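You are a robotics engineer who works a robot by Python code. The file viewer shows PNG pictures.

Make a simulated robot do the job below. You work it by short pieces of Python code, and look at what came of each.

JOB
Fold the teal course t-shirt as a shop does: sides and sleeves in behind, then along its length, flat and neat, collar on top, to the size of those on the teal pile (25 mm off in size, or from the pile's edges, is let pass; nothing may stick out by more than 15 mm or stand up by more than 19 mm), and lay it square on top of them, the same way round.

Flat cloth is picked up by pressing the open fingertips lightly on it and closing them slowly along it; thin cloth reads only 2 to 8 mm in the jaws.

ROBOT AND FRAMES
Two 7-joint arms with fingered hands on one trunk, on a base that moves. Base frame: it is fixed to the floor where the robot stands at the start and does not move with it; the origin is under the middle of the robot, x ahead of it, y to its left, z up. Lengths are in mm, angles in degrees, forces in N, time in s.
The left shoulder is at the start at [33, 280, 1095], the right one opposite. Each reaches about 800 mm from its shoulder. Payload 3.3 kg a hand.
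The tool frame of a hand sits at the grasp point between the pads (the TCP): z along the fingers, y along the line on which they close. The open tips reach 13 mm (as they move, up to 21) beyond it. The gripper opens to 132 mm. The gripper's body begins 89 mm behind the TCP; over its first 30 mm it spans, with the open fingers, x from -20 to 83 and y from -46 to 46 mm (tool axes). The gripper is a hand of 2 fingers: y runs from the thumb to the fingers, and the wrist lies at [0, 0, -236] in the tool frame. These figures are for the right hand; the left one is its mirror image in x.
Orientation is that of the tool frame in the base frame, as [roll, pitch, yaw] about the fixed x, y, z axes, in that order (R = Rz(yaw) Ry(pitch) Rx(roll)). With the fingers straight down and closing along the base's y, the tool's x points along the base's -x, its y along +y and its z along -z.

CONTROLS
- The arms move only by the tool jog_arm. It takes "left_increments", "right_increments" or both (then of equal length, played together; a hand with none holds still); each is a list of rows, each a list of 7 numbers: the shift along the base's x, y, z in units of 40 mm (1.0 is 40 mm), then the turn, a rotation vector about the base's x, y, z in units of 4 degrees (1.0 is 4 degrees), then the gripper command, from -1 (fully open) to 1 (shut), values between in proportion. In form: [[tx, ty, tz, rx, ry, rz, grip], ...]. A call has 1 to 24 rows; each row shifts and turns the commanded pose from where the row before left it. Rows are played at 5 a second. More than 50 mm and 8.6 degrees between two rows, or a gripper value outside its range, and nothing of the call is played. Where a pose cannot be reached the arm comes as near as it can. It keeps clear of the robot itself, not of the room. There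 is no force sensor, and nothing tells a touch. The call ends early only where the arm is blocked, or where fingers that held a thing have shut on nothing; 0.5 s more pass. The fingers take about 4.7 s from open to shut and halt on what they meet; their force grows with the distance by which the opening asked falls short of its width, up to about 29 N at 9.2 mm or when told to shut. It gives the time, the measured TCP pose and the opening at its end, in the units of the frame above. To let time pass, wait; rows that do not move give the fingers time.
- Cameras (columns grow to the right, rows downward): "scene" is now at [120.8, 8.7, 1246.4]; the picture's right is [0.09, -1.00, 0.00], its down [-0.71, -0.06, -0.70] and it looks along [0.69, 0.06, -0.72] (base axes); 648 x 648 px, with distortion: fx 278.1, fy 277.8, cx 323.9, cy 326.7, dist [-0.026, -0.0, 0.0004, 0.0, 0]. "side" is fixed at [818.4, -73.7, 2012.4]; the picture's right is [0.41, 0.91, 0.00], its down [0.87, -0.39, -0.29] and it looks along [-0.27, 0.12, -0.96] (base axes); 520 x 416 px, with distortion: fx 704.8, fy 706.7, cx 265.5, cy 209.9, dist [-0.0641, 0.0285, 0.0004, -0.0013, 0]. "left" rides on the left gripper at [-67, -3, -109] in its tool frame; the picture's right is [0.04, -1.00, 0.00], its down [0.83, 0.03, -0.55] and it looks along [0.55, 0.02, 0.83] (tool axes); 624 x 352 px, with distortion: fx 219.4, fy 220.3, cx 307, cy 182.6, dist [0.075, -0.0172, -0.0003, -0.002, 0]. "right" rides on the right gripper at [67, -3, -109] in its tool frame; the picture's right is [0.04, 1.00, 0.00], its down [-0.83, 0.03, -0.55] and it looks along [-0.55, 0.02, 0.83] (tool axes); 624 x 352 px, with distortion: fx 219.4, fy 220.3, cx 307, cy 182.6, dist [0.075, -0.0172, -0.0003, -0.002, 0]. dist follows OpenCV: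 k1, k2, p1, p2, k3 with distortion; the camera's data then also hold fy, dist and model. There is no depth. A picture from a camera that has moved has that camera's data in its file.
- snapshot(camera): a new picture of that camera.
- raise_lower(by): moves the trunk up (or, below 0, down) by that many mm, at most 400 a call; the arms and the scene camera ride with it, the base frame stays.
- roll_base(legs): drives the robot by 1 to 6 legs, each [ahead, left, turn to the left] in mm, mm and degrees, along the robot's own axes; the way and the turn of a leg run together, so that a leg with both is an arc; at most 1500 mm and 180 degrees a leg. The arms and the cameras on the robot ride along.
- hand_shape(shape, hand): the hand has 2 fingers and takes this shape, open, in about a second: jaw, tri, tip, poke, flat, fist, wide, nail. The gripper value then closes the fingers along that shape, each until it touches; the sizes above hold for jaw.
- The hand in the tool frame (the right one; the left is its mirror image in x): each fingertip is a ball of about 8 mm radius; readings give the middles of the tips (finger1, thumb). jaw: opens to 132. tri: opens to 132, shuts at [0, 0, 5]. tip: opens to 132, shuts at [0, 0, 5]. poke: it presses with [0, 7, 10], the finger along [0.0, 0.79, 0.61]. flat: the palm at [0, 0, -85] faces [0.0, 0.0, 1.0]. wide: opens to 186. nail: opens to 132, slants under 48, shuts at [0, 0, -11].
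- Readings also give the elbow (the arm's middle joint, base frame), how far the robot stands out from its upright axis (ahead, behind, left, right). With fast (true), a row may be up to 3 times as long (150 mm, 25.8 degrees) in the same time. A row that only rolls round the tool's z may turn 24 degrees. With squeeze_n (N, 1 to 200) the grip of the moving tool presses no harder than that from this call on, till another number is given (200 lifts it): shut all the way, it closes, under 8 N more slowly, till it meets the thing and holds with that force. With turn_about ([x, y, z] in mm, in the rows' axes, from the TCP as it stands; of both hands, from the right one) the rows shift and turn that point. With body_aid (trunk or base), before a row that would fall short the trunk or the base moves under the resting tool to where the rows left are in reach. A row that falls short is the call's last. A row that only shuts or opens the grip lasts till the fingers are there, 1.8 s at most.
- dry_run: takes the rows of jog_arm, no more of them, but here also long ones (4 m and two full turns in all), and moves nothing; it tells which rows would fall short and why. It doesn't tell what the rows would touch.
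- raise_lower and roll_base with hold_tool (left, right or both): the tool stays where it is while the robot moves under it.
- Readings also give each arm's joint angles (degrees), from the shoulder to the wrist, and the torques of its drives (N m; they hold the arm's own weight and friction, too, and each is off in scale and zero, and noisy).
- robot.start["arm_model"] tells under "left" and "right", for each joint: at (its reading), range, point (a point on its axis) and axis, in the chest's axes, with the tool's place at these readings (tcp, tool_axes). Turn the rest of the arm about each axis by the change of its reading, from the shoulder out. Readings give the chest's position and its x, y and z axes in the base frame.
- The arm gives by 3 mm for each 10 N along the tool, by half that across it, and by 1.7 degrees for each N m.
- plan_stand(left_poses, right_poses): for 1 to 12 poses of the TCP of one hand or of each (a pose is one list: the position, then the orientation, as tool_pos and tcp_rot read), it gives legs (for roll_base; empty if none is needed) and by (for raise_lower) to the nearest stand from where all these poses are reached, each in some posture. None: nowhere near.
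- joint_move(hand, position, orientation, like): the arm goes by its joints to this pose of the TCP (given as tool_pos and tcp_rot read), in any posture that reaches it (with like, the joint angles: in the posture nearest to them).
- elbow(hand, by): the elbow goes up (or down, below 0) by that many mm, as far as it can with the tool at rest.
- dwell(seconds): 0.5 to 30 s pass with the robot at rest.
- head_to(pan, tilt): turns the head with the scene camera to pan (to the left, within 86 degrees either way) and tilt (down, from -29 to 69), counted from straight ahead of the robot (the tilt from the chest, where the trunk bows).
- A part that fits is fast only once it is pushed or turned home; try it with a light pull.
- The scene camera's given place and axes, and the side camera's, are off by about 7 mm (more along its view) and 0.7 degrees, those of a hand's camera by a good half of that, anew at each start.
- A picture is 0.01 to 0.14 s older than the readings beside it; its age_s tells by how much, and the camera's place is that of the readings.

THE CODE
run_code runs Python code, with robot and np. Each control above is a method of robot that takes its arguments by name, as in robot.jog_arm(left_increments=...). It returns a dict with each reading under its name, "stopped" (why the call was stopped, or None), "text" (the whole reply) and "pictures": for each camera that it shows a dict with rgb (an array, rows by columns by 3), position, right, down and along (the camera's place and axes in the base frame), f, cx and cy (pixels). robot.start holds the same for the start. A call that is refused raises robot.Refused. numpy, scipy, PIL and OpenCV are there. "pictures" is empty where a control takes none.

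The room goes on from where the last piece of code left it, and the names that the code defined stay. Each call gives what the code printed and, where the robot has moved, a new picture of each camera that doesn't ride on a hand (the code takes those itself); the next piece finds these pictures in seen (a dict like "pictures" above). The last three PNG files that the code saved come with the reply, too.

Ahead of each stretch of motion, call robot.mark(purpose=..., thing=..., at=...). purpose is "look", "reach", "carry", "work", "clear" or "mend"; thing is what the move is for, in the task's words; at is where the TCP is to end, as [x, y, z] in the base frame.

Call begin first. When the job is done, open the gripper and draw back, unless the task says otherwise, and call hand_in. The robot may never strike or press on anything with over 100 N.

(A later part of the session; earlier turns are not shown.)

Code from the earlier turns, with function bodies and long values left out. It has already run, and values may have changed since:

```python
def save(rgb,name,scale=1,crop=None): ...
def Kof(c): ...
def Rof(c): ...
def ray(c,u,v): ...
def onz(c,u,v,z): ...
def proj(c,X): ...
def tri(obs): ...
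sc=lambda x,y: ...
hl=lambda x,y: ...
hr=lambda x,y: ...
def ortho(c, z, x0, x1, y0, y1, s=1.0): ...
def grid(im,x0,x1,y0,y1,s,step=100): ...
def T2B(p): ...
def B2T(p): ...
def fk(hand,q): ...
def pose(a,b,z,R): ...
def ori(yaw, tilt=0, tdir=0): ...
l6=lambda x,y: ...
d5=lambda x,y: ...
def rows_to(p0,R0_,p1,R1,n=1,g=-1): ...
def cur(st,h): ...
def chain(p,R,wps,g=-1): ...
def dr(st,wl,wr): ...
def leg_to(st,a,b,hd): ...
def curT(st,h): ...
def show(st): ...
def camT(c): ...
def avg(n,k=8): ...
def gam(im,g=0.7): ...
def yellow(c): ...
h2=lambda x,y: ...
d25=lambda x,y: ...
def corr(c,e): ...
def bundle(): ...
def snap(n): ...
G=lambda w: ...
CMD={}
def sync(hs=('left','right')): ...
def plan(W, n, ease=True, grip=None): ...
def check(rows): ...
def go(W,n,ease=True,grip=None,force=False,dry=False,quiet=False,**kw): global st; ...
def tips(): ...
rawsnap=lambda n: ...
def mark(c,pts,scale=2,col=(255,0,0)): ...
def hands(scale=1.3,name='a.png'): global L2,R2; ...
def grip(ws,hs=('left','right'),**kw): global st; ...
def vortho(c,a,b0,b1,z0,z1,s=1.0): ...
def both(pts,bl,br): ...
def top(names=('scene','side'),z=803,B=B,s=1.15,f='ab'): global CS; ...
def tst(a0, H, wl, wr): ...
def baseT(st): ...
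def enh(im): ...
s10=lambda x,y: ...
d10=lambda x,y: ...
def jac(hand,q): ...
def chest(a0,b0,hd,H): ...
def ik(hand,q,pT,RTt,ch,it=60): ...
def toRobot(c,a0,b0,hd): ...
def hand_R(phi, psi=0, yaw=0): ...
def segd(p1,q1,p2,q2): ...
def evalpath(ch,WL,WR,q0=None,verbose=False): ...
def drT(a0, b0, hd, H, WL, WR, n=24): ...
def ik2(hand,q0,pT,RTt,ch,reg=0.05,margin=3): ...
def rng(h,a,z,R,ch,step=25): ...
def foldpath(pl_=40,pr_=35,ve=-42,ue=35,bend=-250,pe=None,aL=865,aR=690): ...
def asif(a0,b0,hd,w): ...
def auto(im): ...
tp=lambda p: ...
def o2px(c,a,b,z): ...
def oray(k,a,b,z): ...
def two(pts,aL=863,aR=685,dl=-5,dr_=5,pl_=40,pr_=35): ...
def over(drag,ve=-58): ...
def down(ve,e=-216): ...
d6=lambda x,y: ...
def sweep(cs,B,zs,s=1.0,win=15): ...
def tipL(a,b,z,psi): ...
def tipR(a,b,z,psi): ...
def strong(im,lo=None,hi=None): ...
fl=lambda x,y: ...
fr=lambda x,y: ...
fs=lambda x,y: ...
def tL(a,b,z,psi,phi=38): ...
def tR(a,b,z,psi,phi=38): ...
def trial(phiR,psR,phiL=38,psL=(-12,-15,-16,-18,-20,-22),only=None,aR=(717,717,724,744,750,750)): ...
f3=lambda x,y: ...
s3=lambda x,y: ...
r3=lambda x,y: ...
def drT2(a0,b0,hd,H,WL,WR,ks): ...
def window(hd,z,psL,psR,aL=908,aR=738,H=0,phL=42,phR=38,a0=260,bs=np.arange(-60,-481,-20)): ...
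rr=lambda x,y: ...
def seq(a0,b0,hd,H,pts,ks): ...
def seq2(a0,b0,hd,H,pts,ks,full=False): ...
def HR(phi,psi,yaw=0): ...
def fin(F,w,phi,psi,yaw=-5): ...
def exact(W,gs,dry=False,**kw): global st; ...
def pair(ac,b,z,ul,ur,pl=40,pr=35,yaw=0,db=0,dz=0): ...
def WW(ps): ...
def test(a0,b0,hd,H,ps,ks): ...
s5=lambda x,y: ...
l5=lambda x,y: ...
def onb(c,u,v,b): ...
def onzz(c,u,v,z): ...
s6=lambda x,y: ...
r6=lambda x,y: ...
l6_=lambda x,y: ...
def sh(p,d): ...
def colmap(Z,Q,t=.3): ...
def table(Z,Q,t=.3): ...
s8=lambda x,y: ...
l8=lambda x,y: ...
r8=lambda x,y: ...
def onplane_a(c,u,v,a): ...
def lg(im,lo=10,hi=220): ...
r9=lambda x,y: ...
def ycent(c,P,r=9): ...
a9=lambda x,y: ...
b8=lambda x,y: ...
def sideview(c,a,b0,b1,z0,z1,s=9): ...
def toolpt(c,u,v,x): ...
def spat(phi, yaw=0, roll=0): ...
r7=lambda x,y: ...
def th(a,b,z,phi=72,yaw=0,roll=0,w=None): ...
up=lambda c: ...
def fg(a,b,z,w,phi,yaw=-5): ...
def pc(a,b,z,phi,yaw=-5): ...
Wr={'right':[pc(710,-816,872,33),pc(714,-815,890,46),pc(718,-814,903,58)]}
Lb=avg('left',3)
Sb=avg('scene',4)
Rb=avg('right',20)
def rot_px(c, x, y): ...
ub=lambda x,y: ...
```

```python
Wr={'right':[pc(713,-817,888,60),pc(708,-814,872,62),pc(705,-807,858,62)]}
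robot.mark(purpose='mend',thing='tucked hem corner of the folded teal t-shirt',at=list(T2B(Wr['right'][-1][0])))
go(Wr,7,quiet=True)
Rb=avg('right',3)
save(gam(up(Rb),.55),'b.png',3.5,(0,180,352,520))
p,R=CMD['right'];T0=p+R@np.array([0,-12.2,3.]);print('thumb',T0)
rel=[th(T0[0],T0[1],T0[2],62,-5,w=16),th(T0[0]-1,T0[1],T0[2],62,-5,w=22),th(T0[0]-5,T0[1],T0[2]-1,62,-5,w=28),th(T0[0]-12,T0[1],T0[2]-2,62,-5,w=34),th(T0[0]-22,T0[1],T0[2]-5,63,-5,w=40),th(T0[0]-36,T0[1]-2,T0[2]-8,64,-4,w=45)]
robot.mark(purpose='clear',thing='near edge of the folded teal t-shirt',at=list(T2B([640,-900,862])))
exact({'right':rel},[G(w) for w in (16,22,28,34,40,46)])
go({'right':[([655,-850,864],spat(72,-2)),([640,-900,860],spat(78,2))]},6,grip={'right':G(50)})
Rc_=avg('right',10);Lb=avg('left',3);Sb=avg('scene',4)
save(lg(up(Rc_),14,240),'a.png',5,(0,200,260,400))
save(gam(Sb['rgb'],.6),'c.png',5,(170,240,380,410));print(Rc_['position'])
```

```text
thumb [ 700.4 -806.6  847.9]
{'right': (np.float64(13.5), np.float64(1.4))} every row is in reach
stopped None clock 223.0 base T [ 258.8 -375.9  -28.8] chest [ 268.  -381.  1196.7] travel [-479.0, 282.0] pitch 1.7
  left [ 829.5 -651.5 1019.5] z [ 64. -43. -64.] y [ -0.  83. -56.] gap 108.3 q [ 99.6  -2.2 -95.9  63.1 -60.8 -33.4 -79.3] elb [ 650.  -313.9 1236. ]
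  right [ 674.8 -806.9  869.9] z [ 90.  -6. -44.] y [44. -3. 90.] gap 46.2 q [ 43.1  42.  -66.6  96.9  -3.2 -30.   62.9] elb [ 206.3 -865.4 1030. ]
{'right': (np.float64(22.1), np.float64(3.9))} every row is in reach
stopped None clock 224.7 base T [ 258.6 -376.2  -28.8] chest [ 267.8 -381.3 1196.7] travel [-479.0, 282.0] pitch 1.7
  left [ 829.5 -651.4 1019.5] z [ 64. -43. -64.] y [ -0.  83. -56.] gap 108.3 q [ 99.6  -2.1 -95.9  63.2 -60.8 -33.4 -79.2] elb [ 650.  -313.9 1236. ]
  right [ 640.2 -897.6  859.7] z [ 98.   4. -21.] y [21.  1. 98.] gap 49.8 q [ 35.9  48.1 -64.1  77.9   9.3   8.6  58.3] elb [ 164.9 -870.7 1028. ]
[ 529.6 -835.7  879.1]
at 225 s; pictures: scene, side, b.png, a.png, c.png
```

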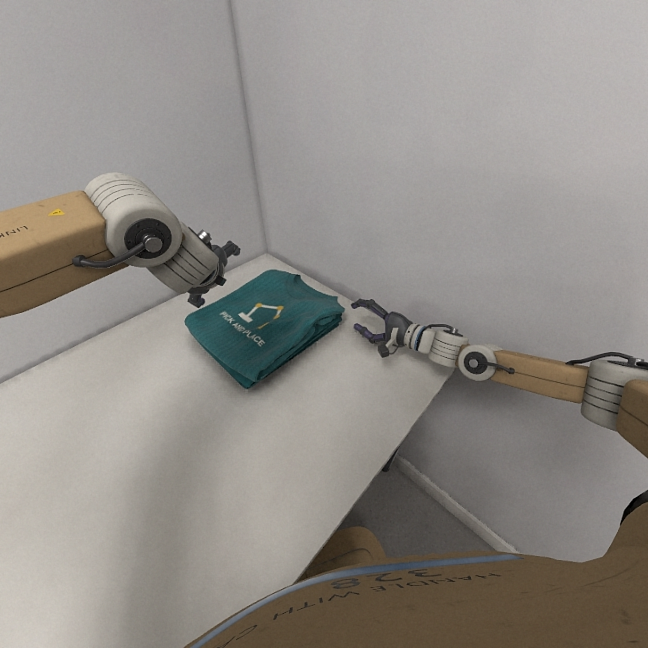

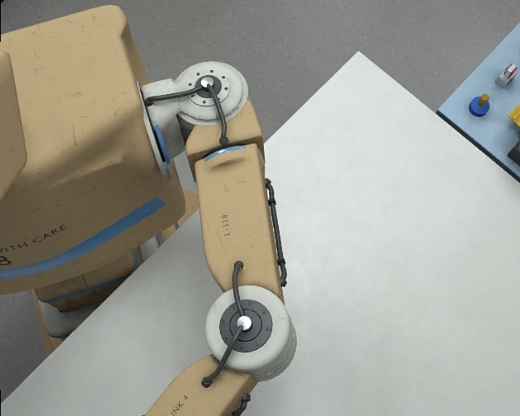

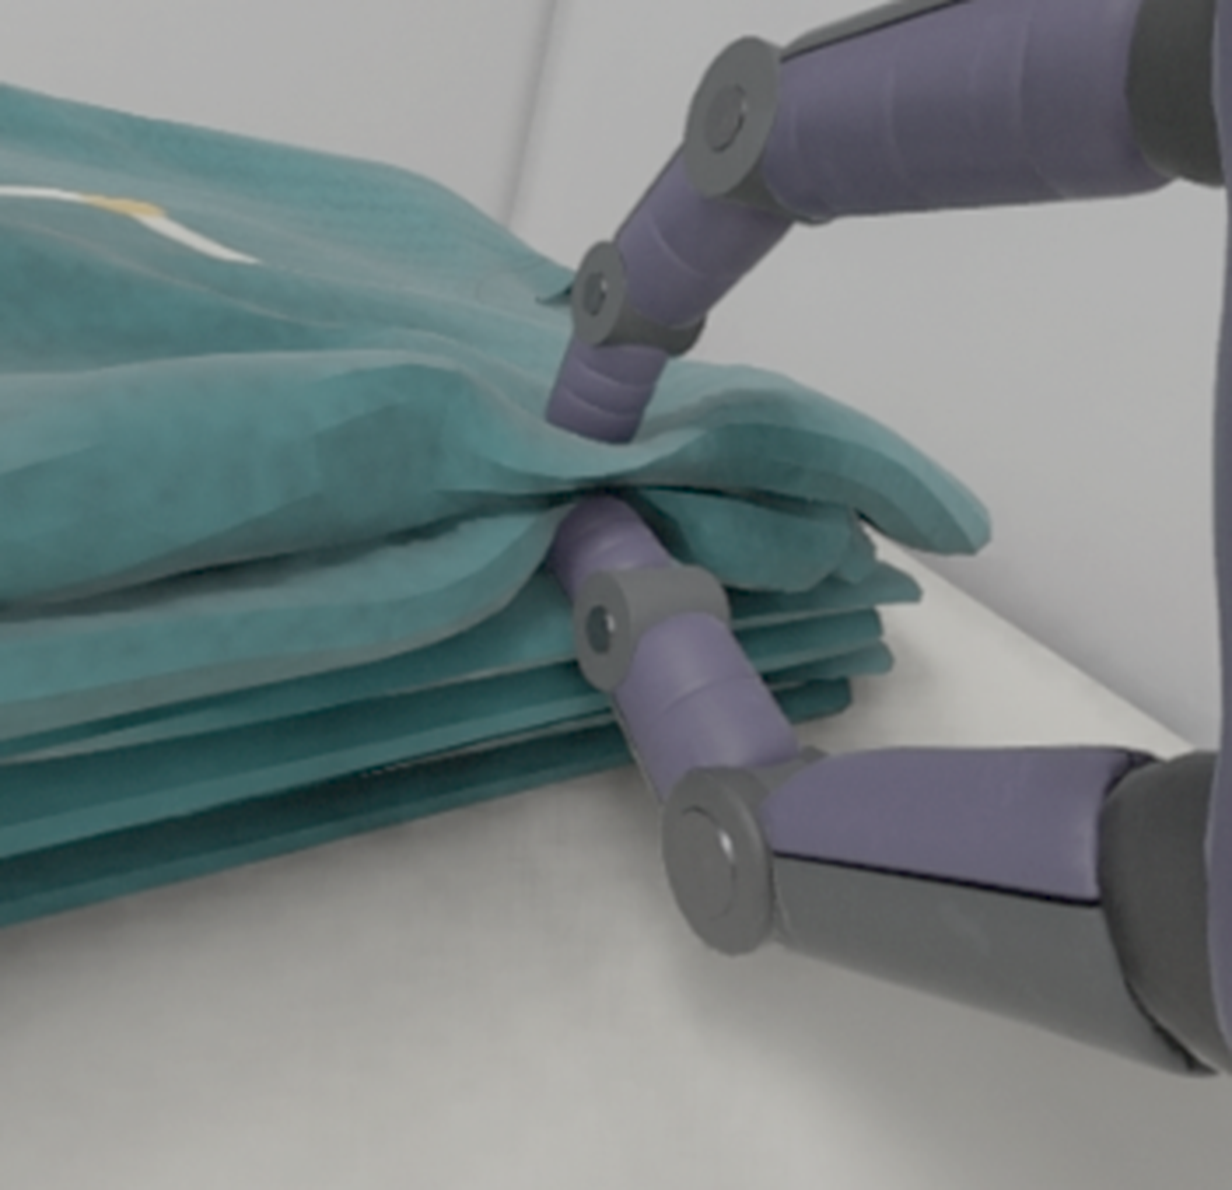

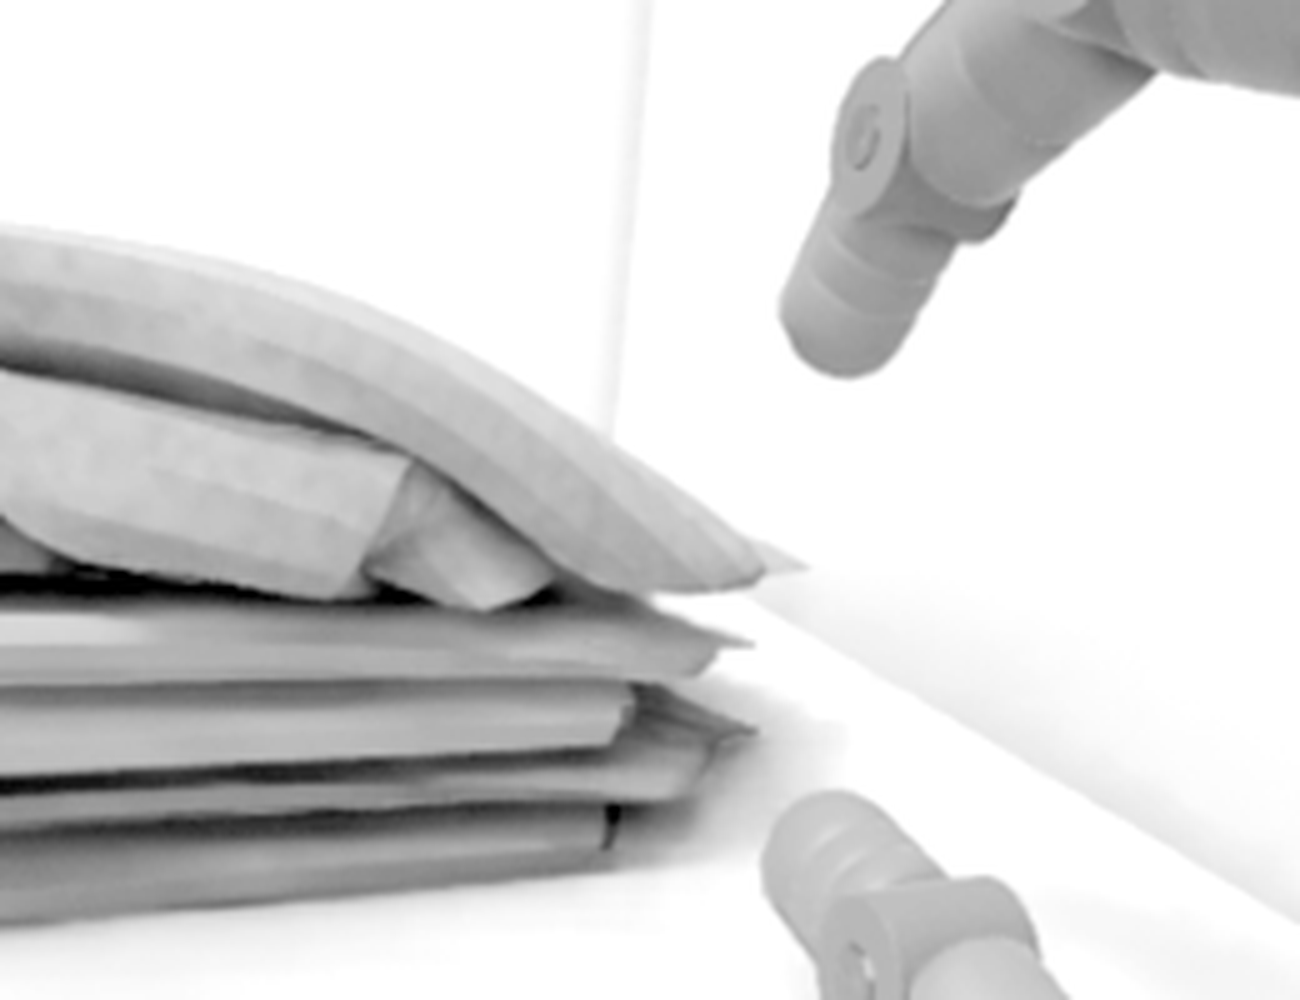

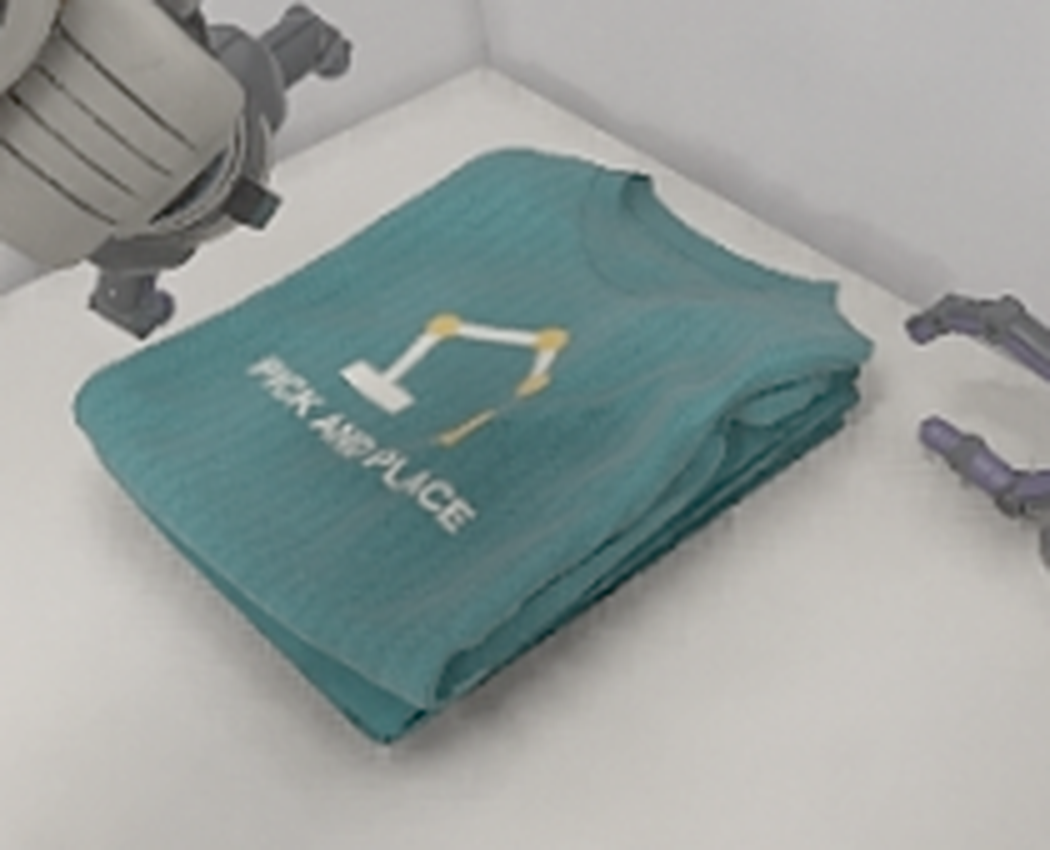

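```python
Lb=avg('left',8);Sb=avg('scene',8)
Bq=(660,990,-950,-550)
zs=np.arange(836,892,1.0)
Z1,Q1=sweep([Lb,Sb],Bq,zs,s=1.5,win=20)
table(Z1,Q1)
save(np.hstack([grid(gam(ortho(Lb,858,*Bq,s=1.8),.7),*Bq,1.8,50),grid(gam(ortho(Sb,858,*Bq,s=1.8),.7),*Bq,1.8,50)]),'a.png')
save(sideview(Rc_,695,-930,-810,820,895,8),'b.png')
save(lg(Sb['rgb'],30,190),'c.png',9,(240,285,355,395))
```

```text
-590 -610 -630 -650 -670 -690 -710 -730 -750 -770 -790 -810 -830 -850 -870 -890 -910
955  872  872  871  867  863  860  856  857  856  855  857  859  861  869  865  862  854
940  870  872  870  867  863  861  858  839  838  838  837  837  840  869  842  871  856
925  849  872  863  858  858  860  859  859  859  857  858  862  863  866  841  858  859
910  847  863  858  856  857  858  858  856  855  855  855  855  856  861  891  856  854
895  845  860  857  856  856  856  856  857  856  856  854  852  853  856  855  879  843
880  845  859  856  855  856  856  856  857  857  857  855  839  851  853  854  844  843
865  861  859  855  854  854  855  855  857  857  857  856  866  851  852  852  843  843
850    .    .  853  853  853  854  856  856  856  856  856  854  852  853  875  841  844
835    .    .  865  853  854  856  856  856  854  855  856  855  853  853  853  843  845
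820    .    .  853  858  858  856  856  856  856  856  856  856  854  852  852  850  845
805    .    .  853  859  860  859  858  858  858  857  857  857  837  863  852  852  847
790    .  890  866  859  860  861  858  863  860  859  857  851  836  836  865  855  853
775  879  879  846  862  863  865  866  865  865  863  864  836  862  863  873  862  859
760    .  860  859  861  862  862  883    .  873  852  884  873  862  865  876  883  846
745    .  860  858  857  858  857  856  856  872  871  871  872  863  836  837    .  843
730    .  871  869  857  857  857  879  869  871  890  880  859  848  850  847    .  846
715    .    .  880  846  858  870    .  890  860  836    .    .  854  851    .  851  849
700    .  863  865  836  838  837  858  890  857  883  886  871  887  850    .  854  852
685  847  864  866  879  863  859  858  857  856  844  843  871  866  847  852  854  853
at 225 s; pictures: a.png, b.png, c.png
```

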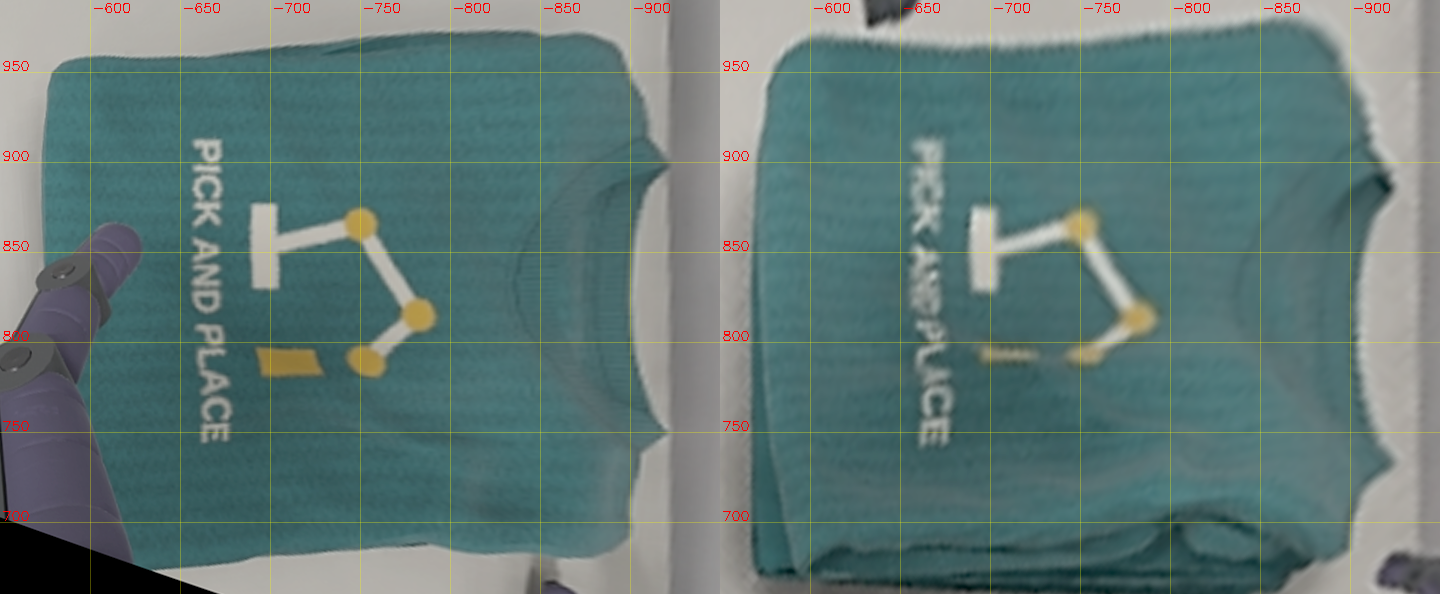

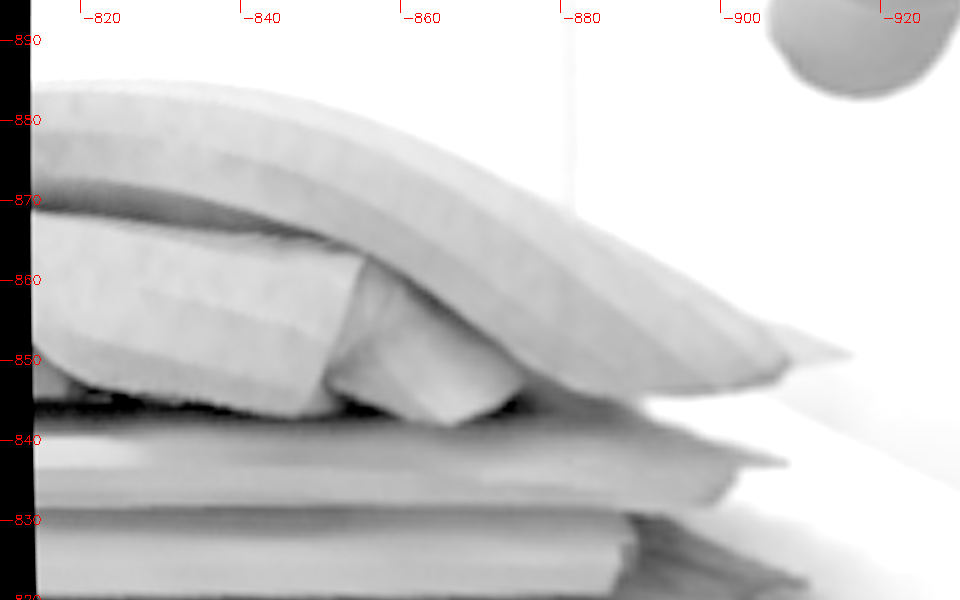

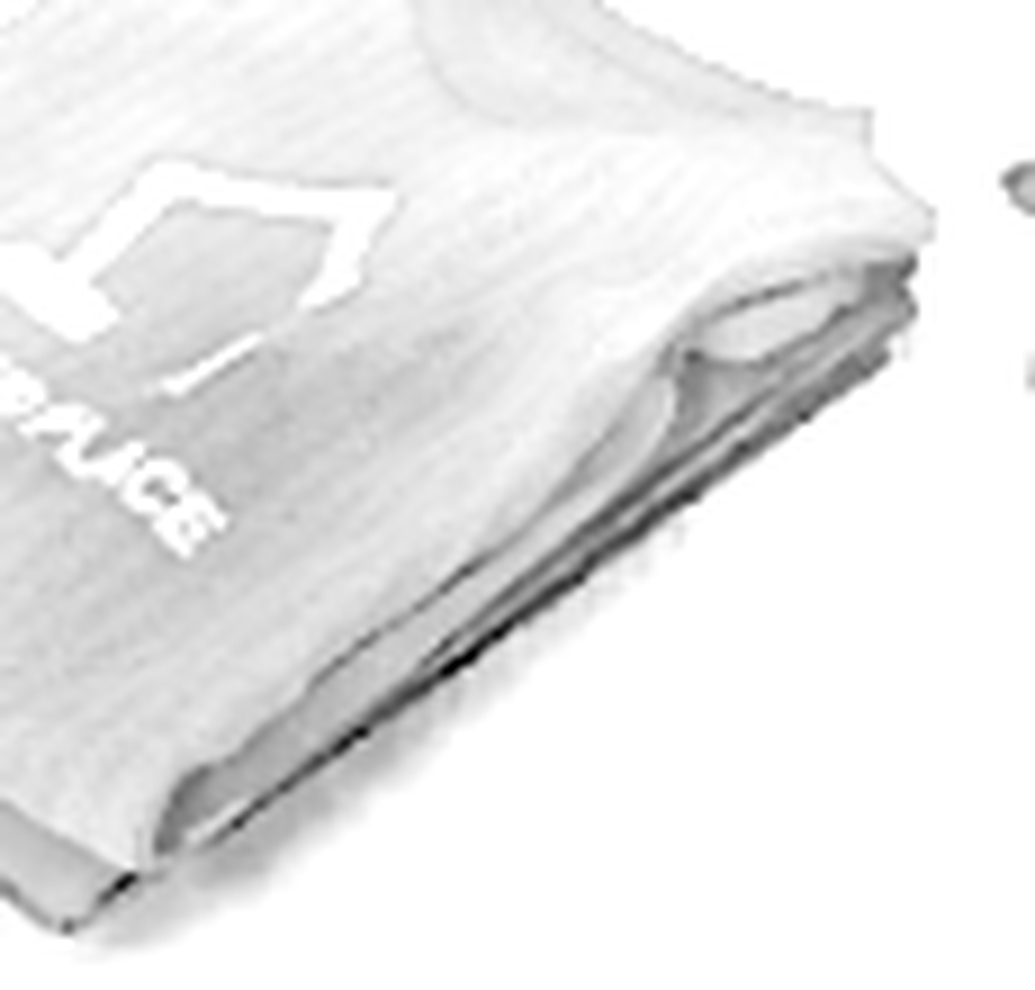

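```python
OW=50
t=lambda a,b,z,phi=68,yaw=-2:th(a,b,z,phi,yaw)
A=[t(650,-880,880,74,0),t(690,-840,905),t(730,-818,903),t(732,-816,880),t(732,-817,858)]
Bp=[t(732,-820,880),t(732,-842,890),t(732,-860,878),t(732,-860,856)]
C=[t(732,-864,855.5),t(732,-868,855.5),t(732,-871,855.5)]
D=[t(730,-872,880),t(700,-868,898),t(650,-850,885,74,0),([625,-835,868],spat(78,12))]
ok=go({'right':A+Bp+C+D},24,dry=True)
if ok:
    robot.mark(purpose='mend',thing='hump in the near edge of the folded teal t-shirt',at=list(T2B(A[-1][0])))
    go({'right':A},10,quiet=True);tips()
    robot.mark(purpose='mend',thing='hump in the near edge of the folded teal t-shirt',at=list(T2B(C[-1][0])))
    go({'right':Bp},7,quiet=True);go({'right':C},3,quiet=True);tips()
    robot.mark(purpose='clear',thing='near edge of the folded teal t-shirt',at=list(T2B(D[-1][0])))
    go({'right':D},9)
    Rc_=avg('right',6);Lb=avg('left',4);Sb=avg('scene',4)
    save(sideview(Rc_,695,-930,-720,820,895,6),'a.png')
    save(gam(Sb['rgb'],.6),'b.png',5,(170,240,380,410));print(Rc_['position'])
```

```text
{'right': (np.float64(29.3), np.float64(4.3))} every row is in reach
  left tool [[0.0, 62.4, 5.6], [0.0, -64.0, 5.3]] T [[832.7, -602.1, 981.1], [833.1, -706.8, 1052.0]] off cmd [-0.6  3.5 -0.4] tq [10.2, 0.74, 6.3, 0.4, 0.99, -0.49, -0.03]
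  right tool [[0.6, 32.5, 4.3], [0.1, -32.1, 4.1]] T [[757.1, -814.5, 921.3], [732.8, -814.0, 861.4]] off cmd [0.8 2.8 1.1] tq [12.13, 2.79, 4.62, 2.28, 0.89, 0.19, -0.05]
  left tool [[0.0, 62.4, 5.6], [0.0, -64.0, 5.3]] T [[832.7, -602.0, 980.9], [833.1, -706.7, 1051.8]] off cmd [-0.6  3.6 -0.6] tq [10.31, 0.23, 6.0, 0.66, 0.85, -0.47, 0.01]
  right tool [[0.6, 32.5, 4.3], [0.1, -32.9, 4.1]] T [[758.0, -868.1, 919.6], [733.3, -867.3, 859.1]] off cmd [1.7 3.3 2. ] tq [11.62, 4.43, 3.6, 0.54, 0.45, -0.6, -0.15]
{'right': (np.float64(26.7), np.float64(4.9))} every row is in reach
stopped None clock 232.2 base T [ 258.5 -376.1  -28.8] chest [ 267.7 -381.2 1197.1] travel [-479.0, 282.0] pitch 1.7
  left [ 829.5 -651.5 1019.5] z [ 64. -43. -64.] y [ -0.  83. -56.] gap 108.3 q [ 99.6  -2.1 -95.9  63.2 -60.7 -33.4 -79.3] elb [ 650.  -313.9 1235.9]
  right [ 625.4 -832.6  868.2] z [ 96.  21. -21.] y [20.  4. 98.] gap 49.8 q [ 35.7  51.2 -67.   86.3   7.1  11.3  56.3] elb [ 152.7 -876.3 1036. ]
[ 505.7 -791.2  887.6]
at 232 s; pictures: scene, side, a.png, b.png
```

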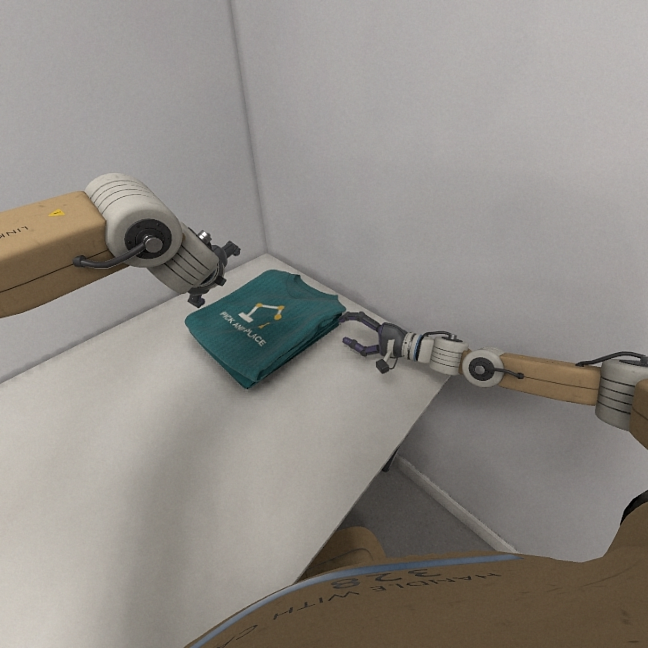

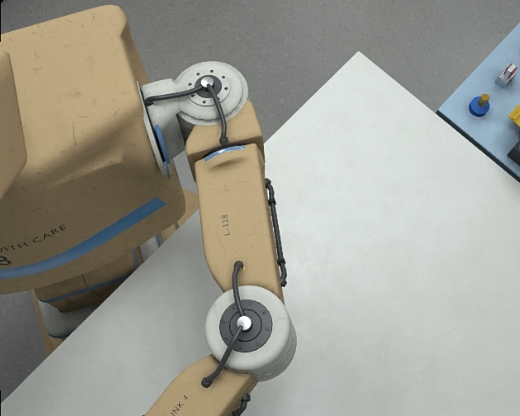

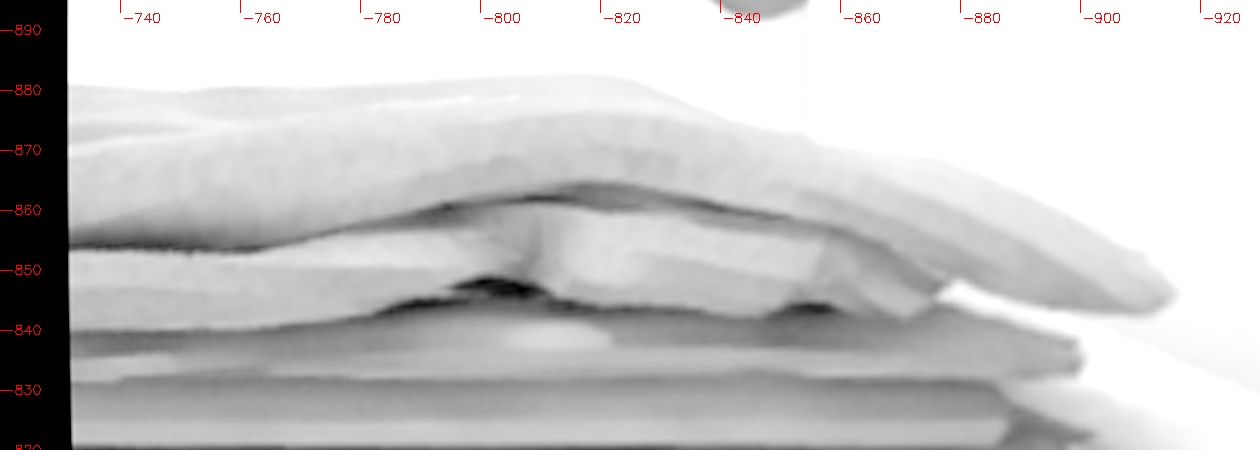

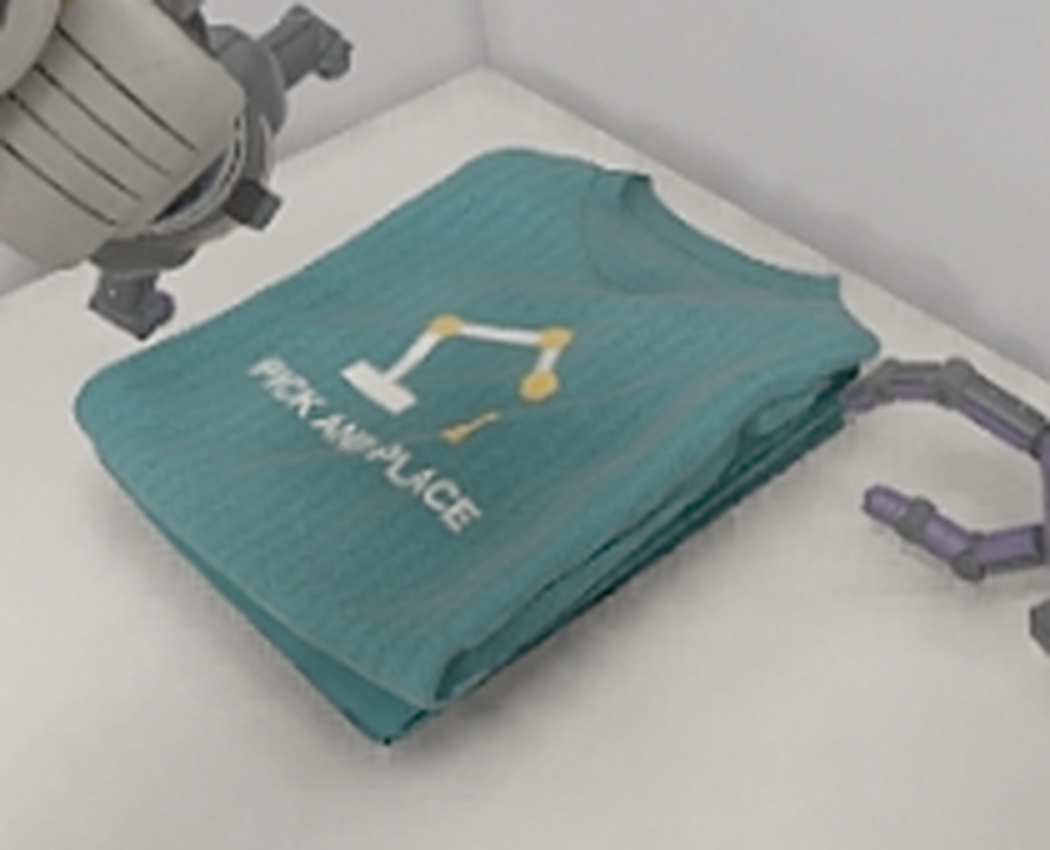

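```python
Wr={'right':[([622,-740,872],spat(77,6)),([630,-640,874],spat(75,-2))]}
if go(Wr,7,dry=True):
    robot.mark(purpose='mend',thing='raised fold corner of the folded teal t-shirt',at=list(T2B(Wr['right'][-1][0])))
    go(Wr,7,grip={'right':G(50)})
    Rd=avg('right',8)
    save(np.vstack([sideview(Rd,695,-940,-560,815,895,4)]),'a.png')
    save(gam(up(Rd),.55),'b.png',4,(0,190,352,400));print(Rd['position'])
    Z1,Q1=sweep([Lb,Sb],Bq,zs,s=1.5,win=20);table(Z1,Q1)
```

```text
{'right': (np.float64(36.2), np.float64(3.0))} every row is in reach
{'right': (np.float64(36.2), np.float64(3.0))} every row is in reach
stopped None clock 234.0 base T [ 258.7 -375.1  -28.8] chest [ 267.9 -380.1 1196.9] travel [-479.0, 282.0] pitch 1.6
  left [ 829.5 -651.4 1019.6] z [ 64. -43. -64.] y [ -0.  83. -56.] gap 108.3 q [ 99.6  -2.4 -95.9  62.8 -60.7 -33.3 -79.4] elb [ 649.6 -314.9 1236. ]
  right [ 630.8 -637.2  873.8] z [ 96.  -3. -26.] y [26. -1. 96.] gap 49.8 q [ 21.8  26.2 -74.8 110.   39.1 -33.5  20.9] elb [ 187.  -772.5  944. ]
[ 525.8 -567.8  899.2]
    -590 -610 -630 -650 -670 -690 -710 -730 -750 -770 -790 -810 -830 -850 -870 -890 -910
955  872  872  870  867  863  860  856  856  856  854  857  859  861  869  865  863  854
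940  870  872  870  866  863  860  841  839  838  838  837  836  839  869  843  872  856
925  849  873  863  858  858  859  859  857  858  857  857  861  862  866  842  858  858
910  845  864  859  856  857  857  859  857  855  855  855  854  857  861  891  873  853
895  844  860  857  855  856  856  857  858  856  856  854  852  853  857  855  880  843
880  844  859  856  855  855  856  856  858  857  857  868  852  852  853  854  844  843
865  862  873  856  854  854  855  855  857  858  857  856  866  851  852  854  842  843
850    .    .  869  853  854  854  856  857  857  856  856  866  852  853  853  841  844
835    .    .  869  854  854  856  856  856  855  855  856  858  857  854  852  841  845
820    .    .  858  861  862  857  857  858  857  856  856  857  859  855  852  851  845
805    .  858  857  862  862  861  859  858  861  859  858  858  861  861  851  853  847
790    .  857  857  861  862  862  859  859  861  861  859  864  863  863    .  858  855
775    .  858  859  862  863  863  866  864  862  863  863  863  849  863  878  865  860
760    .  859  859  862  862  862  846    .    .  872  840  872  861  863  852  852  848
745    .  859  858  858  859  858  857  856  870  872  881  871  861  874  854  852    .
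730    .    .  858  857  857  857  878  868  869  871  872  853  854  853  856  853  846
715    .    .  880  846  858  858  858  890  859  847    .  865  866  852    .  853  848
700    .  862  865  836  838  838  836  856  889  878  880  880  844  889  849  849  849
685  846    .  866  878  864  859  858  856  856  836  844  844  845  845  849  849  848
at 234 s; pictures: scene, side, a.png, b.png
```

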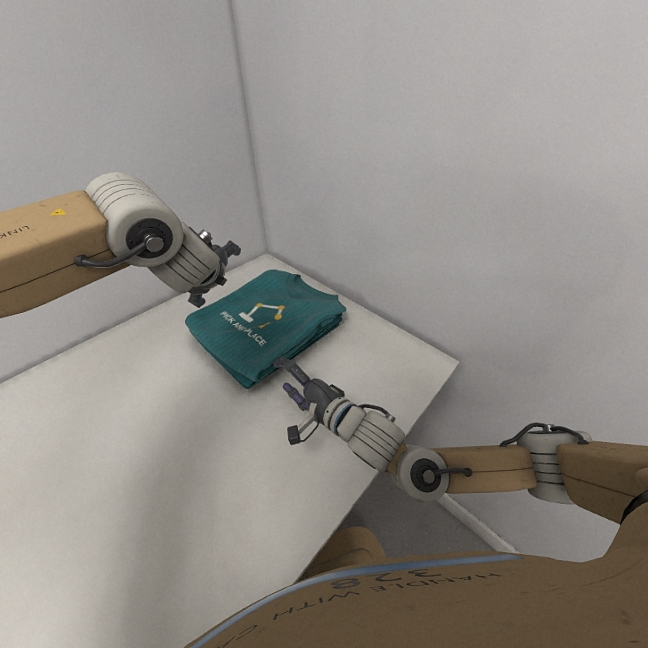

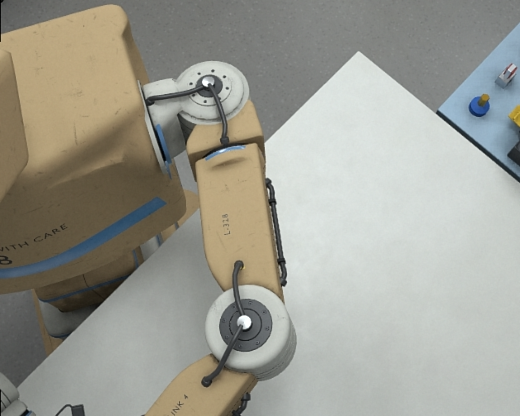

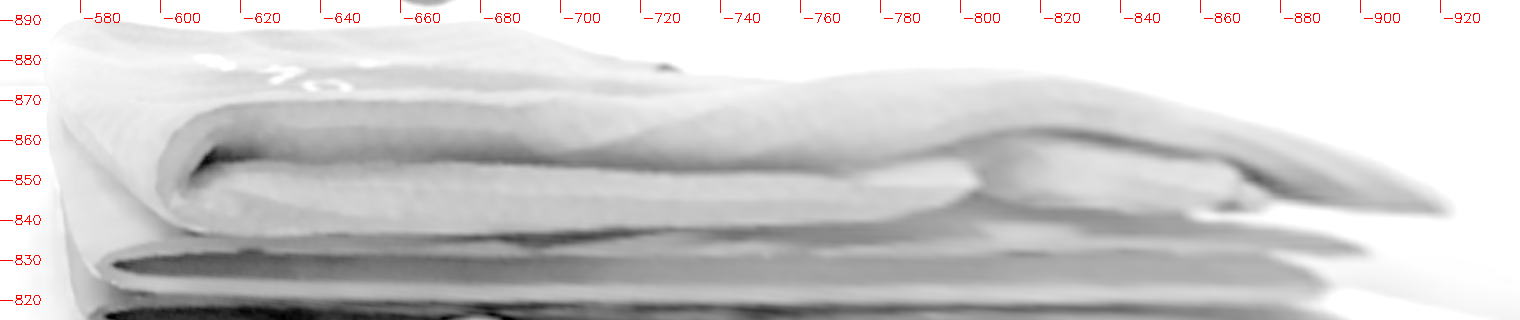

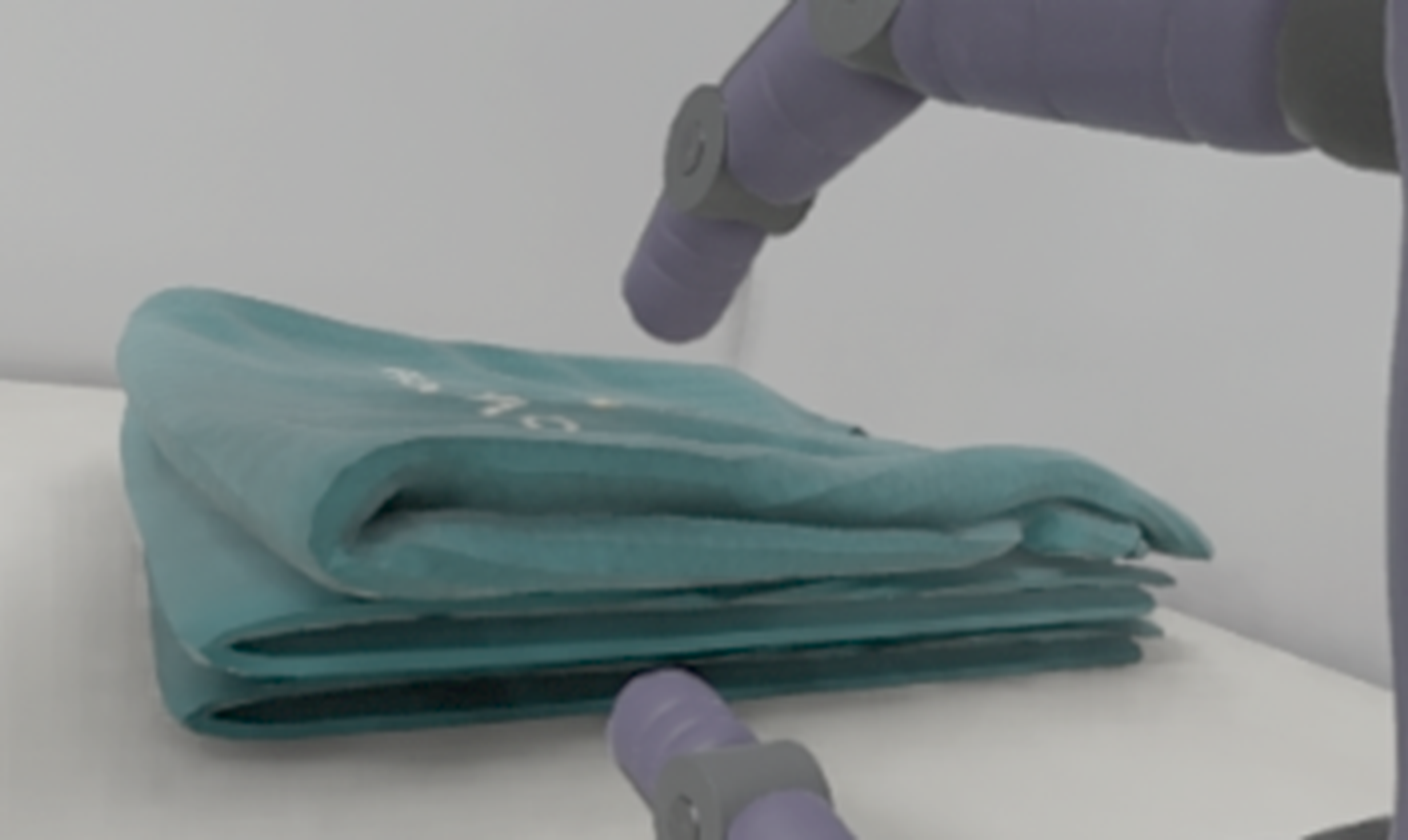

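```python
def lt(a,b,z,w,phi=40,psi=0,yaw=0):
    # pose that puts the middle between the left hand's tips at a,b,z
    R=HR(phi,psi,yaw); return (np.array([a,b,z],float)-R@np.array([0,-1.,5.]),R)
res=None
for psi,yaw in [(0,-8),(3,-10),(6,-10)]:
    WL=[([800,-625,1000],HR(40,26,-2)),lt(735,-632,940,30,40,psi+8,yaw),lt(708,-640,895,30,40,psi+2,yaw),lt(706,-640,858,30,40,psi,yaw)]
    WR=[([648,-740,905],spat(72,-2)),t(705,-825,897),t(732,-846,886),t(732,-846,859)]
    print(psi,yaw,end=' ')
    if go({'left':WL,'right':WR},16,dry=True,grip={'left':G(30)}): res=(psi,yaw);break
print(res)
```

```text
0 -8 {'left': (np.float64(26.2), np.float64(4.2)), 'right': (np.float64(26.9), np.float64(0.9))} left hand would fall short: row 11, 12, 13, 14, 15 (row 11: the arm would meet the robot's body; short by 22.0 mm and 4.0 degrees; no clear posture reaches the last pose from here; it does with the base 100.0 mm ahead and 0.0 to the left; it does with the tool turned by [-11.0, -3.0, -10.0] degrees about the base axes; with body
3 -10 {'left': (np.float64(26.2), np.float64(3.8)), 'right': (np.float64(26.9), np.float64(0.9))} left hand would fall short: row 12 (row 12: the arm would meet the robot's body; short by 9.0 mm and 1.0 degrees; no clear posture reaches the last pose from here; it does with the base 100.0 mm ahead and 0.0 to the left; it does with the tool turned by [-11.0, -3.0, -10.0] degrees about the base axes; with body_aid the robot lo
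6 -10 {'left': (np.float64(26.2), np.float64(3.2)), 'right': (np.float64(26.9), np.float64(0.9))} every row is in reach
(6, -10)
at 234 s; pictures: scene, side
```

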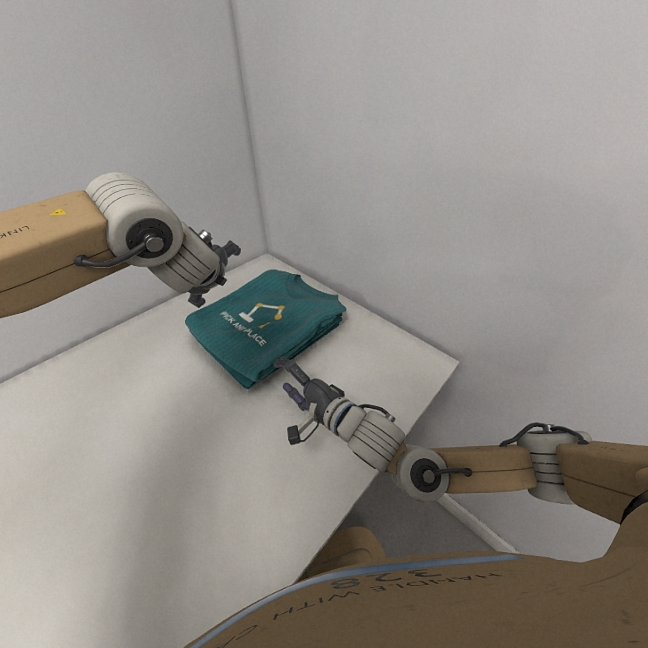

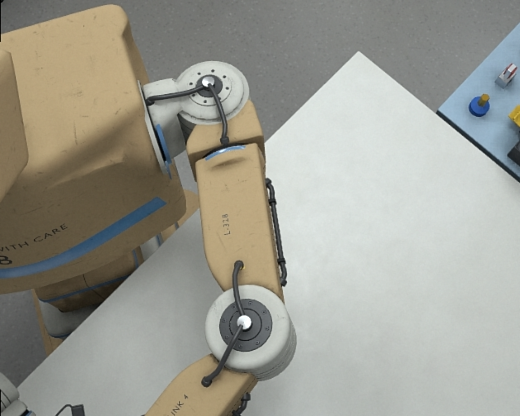

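```python
sync()
psi,yaw=7,-10
WL=[([800,-625,1000],HR(40,26,-2)),lt(735,-632,940,30,40,psi+8,yaw),lt(708,-640,895,30,40,psi+2,yaw),lt(706,-640,853,30,40,psi,yaw)]
WR=[([648,-740,905],spat(72,-2)),t(705,-825,897),t(732,-844,886),t(732,-844,857.5)]
robot.mark(purpose='mend',thing='dent in the near edge of the folded teal t-shirt',at=list(T2B(WL[-1][0])))
go({'left':WL,'right':WR},16,grip={'left':G(30)},quiet=True);tips()
R0=avg('right',2);L0=avg('left',2)
WL=[lt(706,-640+d,853,30,40,psi,yaw) for d in (3,7,11,14)]
robot.mark(purpose='mend',thing='dent in the near edge of the folded teal t-shirt',at=list(T2B(WL[-1][0])))
exact({'left':WL},[G(30)]*4);tips()
R1=avg('right',2);L1=avg('left',2);Sb=avg('scene',3)
save(gam(np.hstack([up(R0),up(R1)]),.6),'a.png',2,(0,150,704,560))
save(gam(np.vstack([L0['rgb'],L1['rgb']]),.6),'b.png',1.7)
```

```text
left tool [[-0.2, 21.4, 3.6], [0.0, -22.7, 3.5]] T [[709.0, -617.4, 855.0], [700.8, -660.5, 860.1]] off cmd [-0.3  0.4  3.4] tq [4.77, -6.0, 3.44, 2.97, 0.03, 0.94, 0.08]
  right tool [[0.6, 32.5, 4.3], [0.3, -31.7, 4.1]] T [[755.9, -845.0, 920.4], [731.9, -844.3, 860.8]] off cmd [-0.3 -0.7  0.7] tq [12.75, 2.46, 4.29, 2.24, 0.64, 0.1, -0.01]
{'left': (np.float64(4.0), np.float64(0.0))} every row is in reach
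stopped None clock 240.3 base T [ 257.8 -376.3  -28.8] chest [ 266.9 -381.3 1196.4] travel [-479.0, 282.0] pitch 1.6
  left [ 702.4 -626.4  860. ] z [ 62. -21. -76.] y [ 18.  98. -12.] gap 26.4 q [  54.4  -11.7  -59.2   66.9  -53.   -88.  -139. ] elb [ 580.9 -325.9 1040. ]
  right [ 740.3 -844.8  892.2] z [ 93.  -3. -37.] y [37. -2. 93.] gap 49.6 q [ 49.9  33.6 -62.8  76.7  -8.1 -16.3  60.6] elb [ 255.6 -851.6 1037. ]
  left tool [[0.1, 18.5, 4.1], [-0.1, -23.1, 4.1]] T [[708.2, -609.2, 854.6], [700.7, -649.8, 859.8]] off cmd [-0.7 -2.4  3.3] tq [4.04, -3.02, 2.88, 1.46, -0.22, -0.29, 0.03]
  right tool [[0.6, 32.5, 4.3], [0.2, -33.0, 5.9]] T [[756.5, -844.9, 920.8], [733.5, -844.3, 859.4]] off cmd [ 0.2 -0.6  1.1] tq [11.95, 3.06, 4.2, 2.17, 0.71, -0.08, -0.04]
at 240 s; pictures: scene, side, a.png, b.png
```

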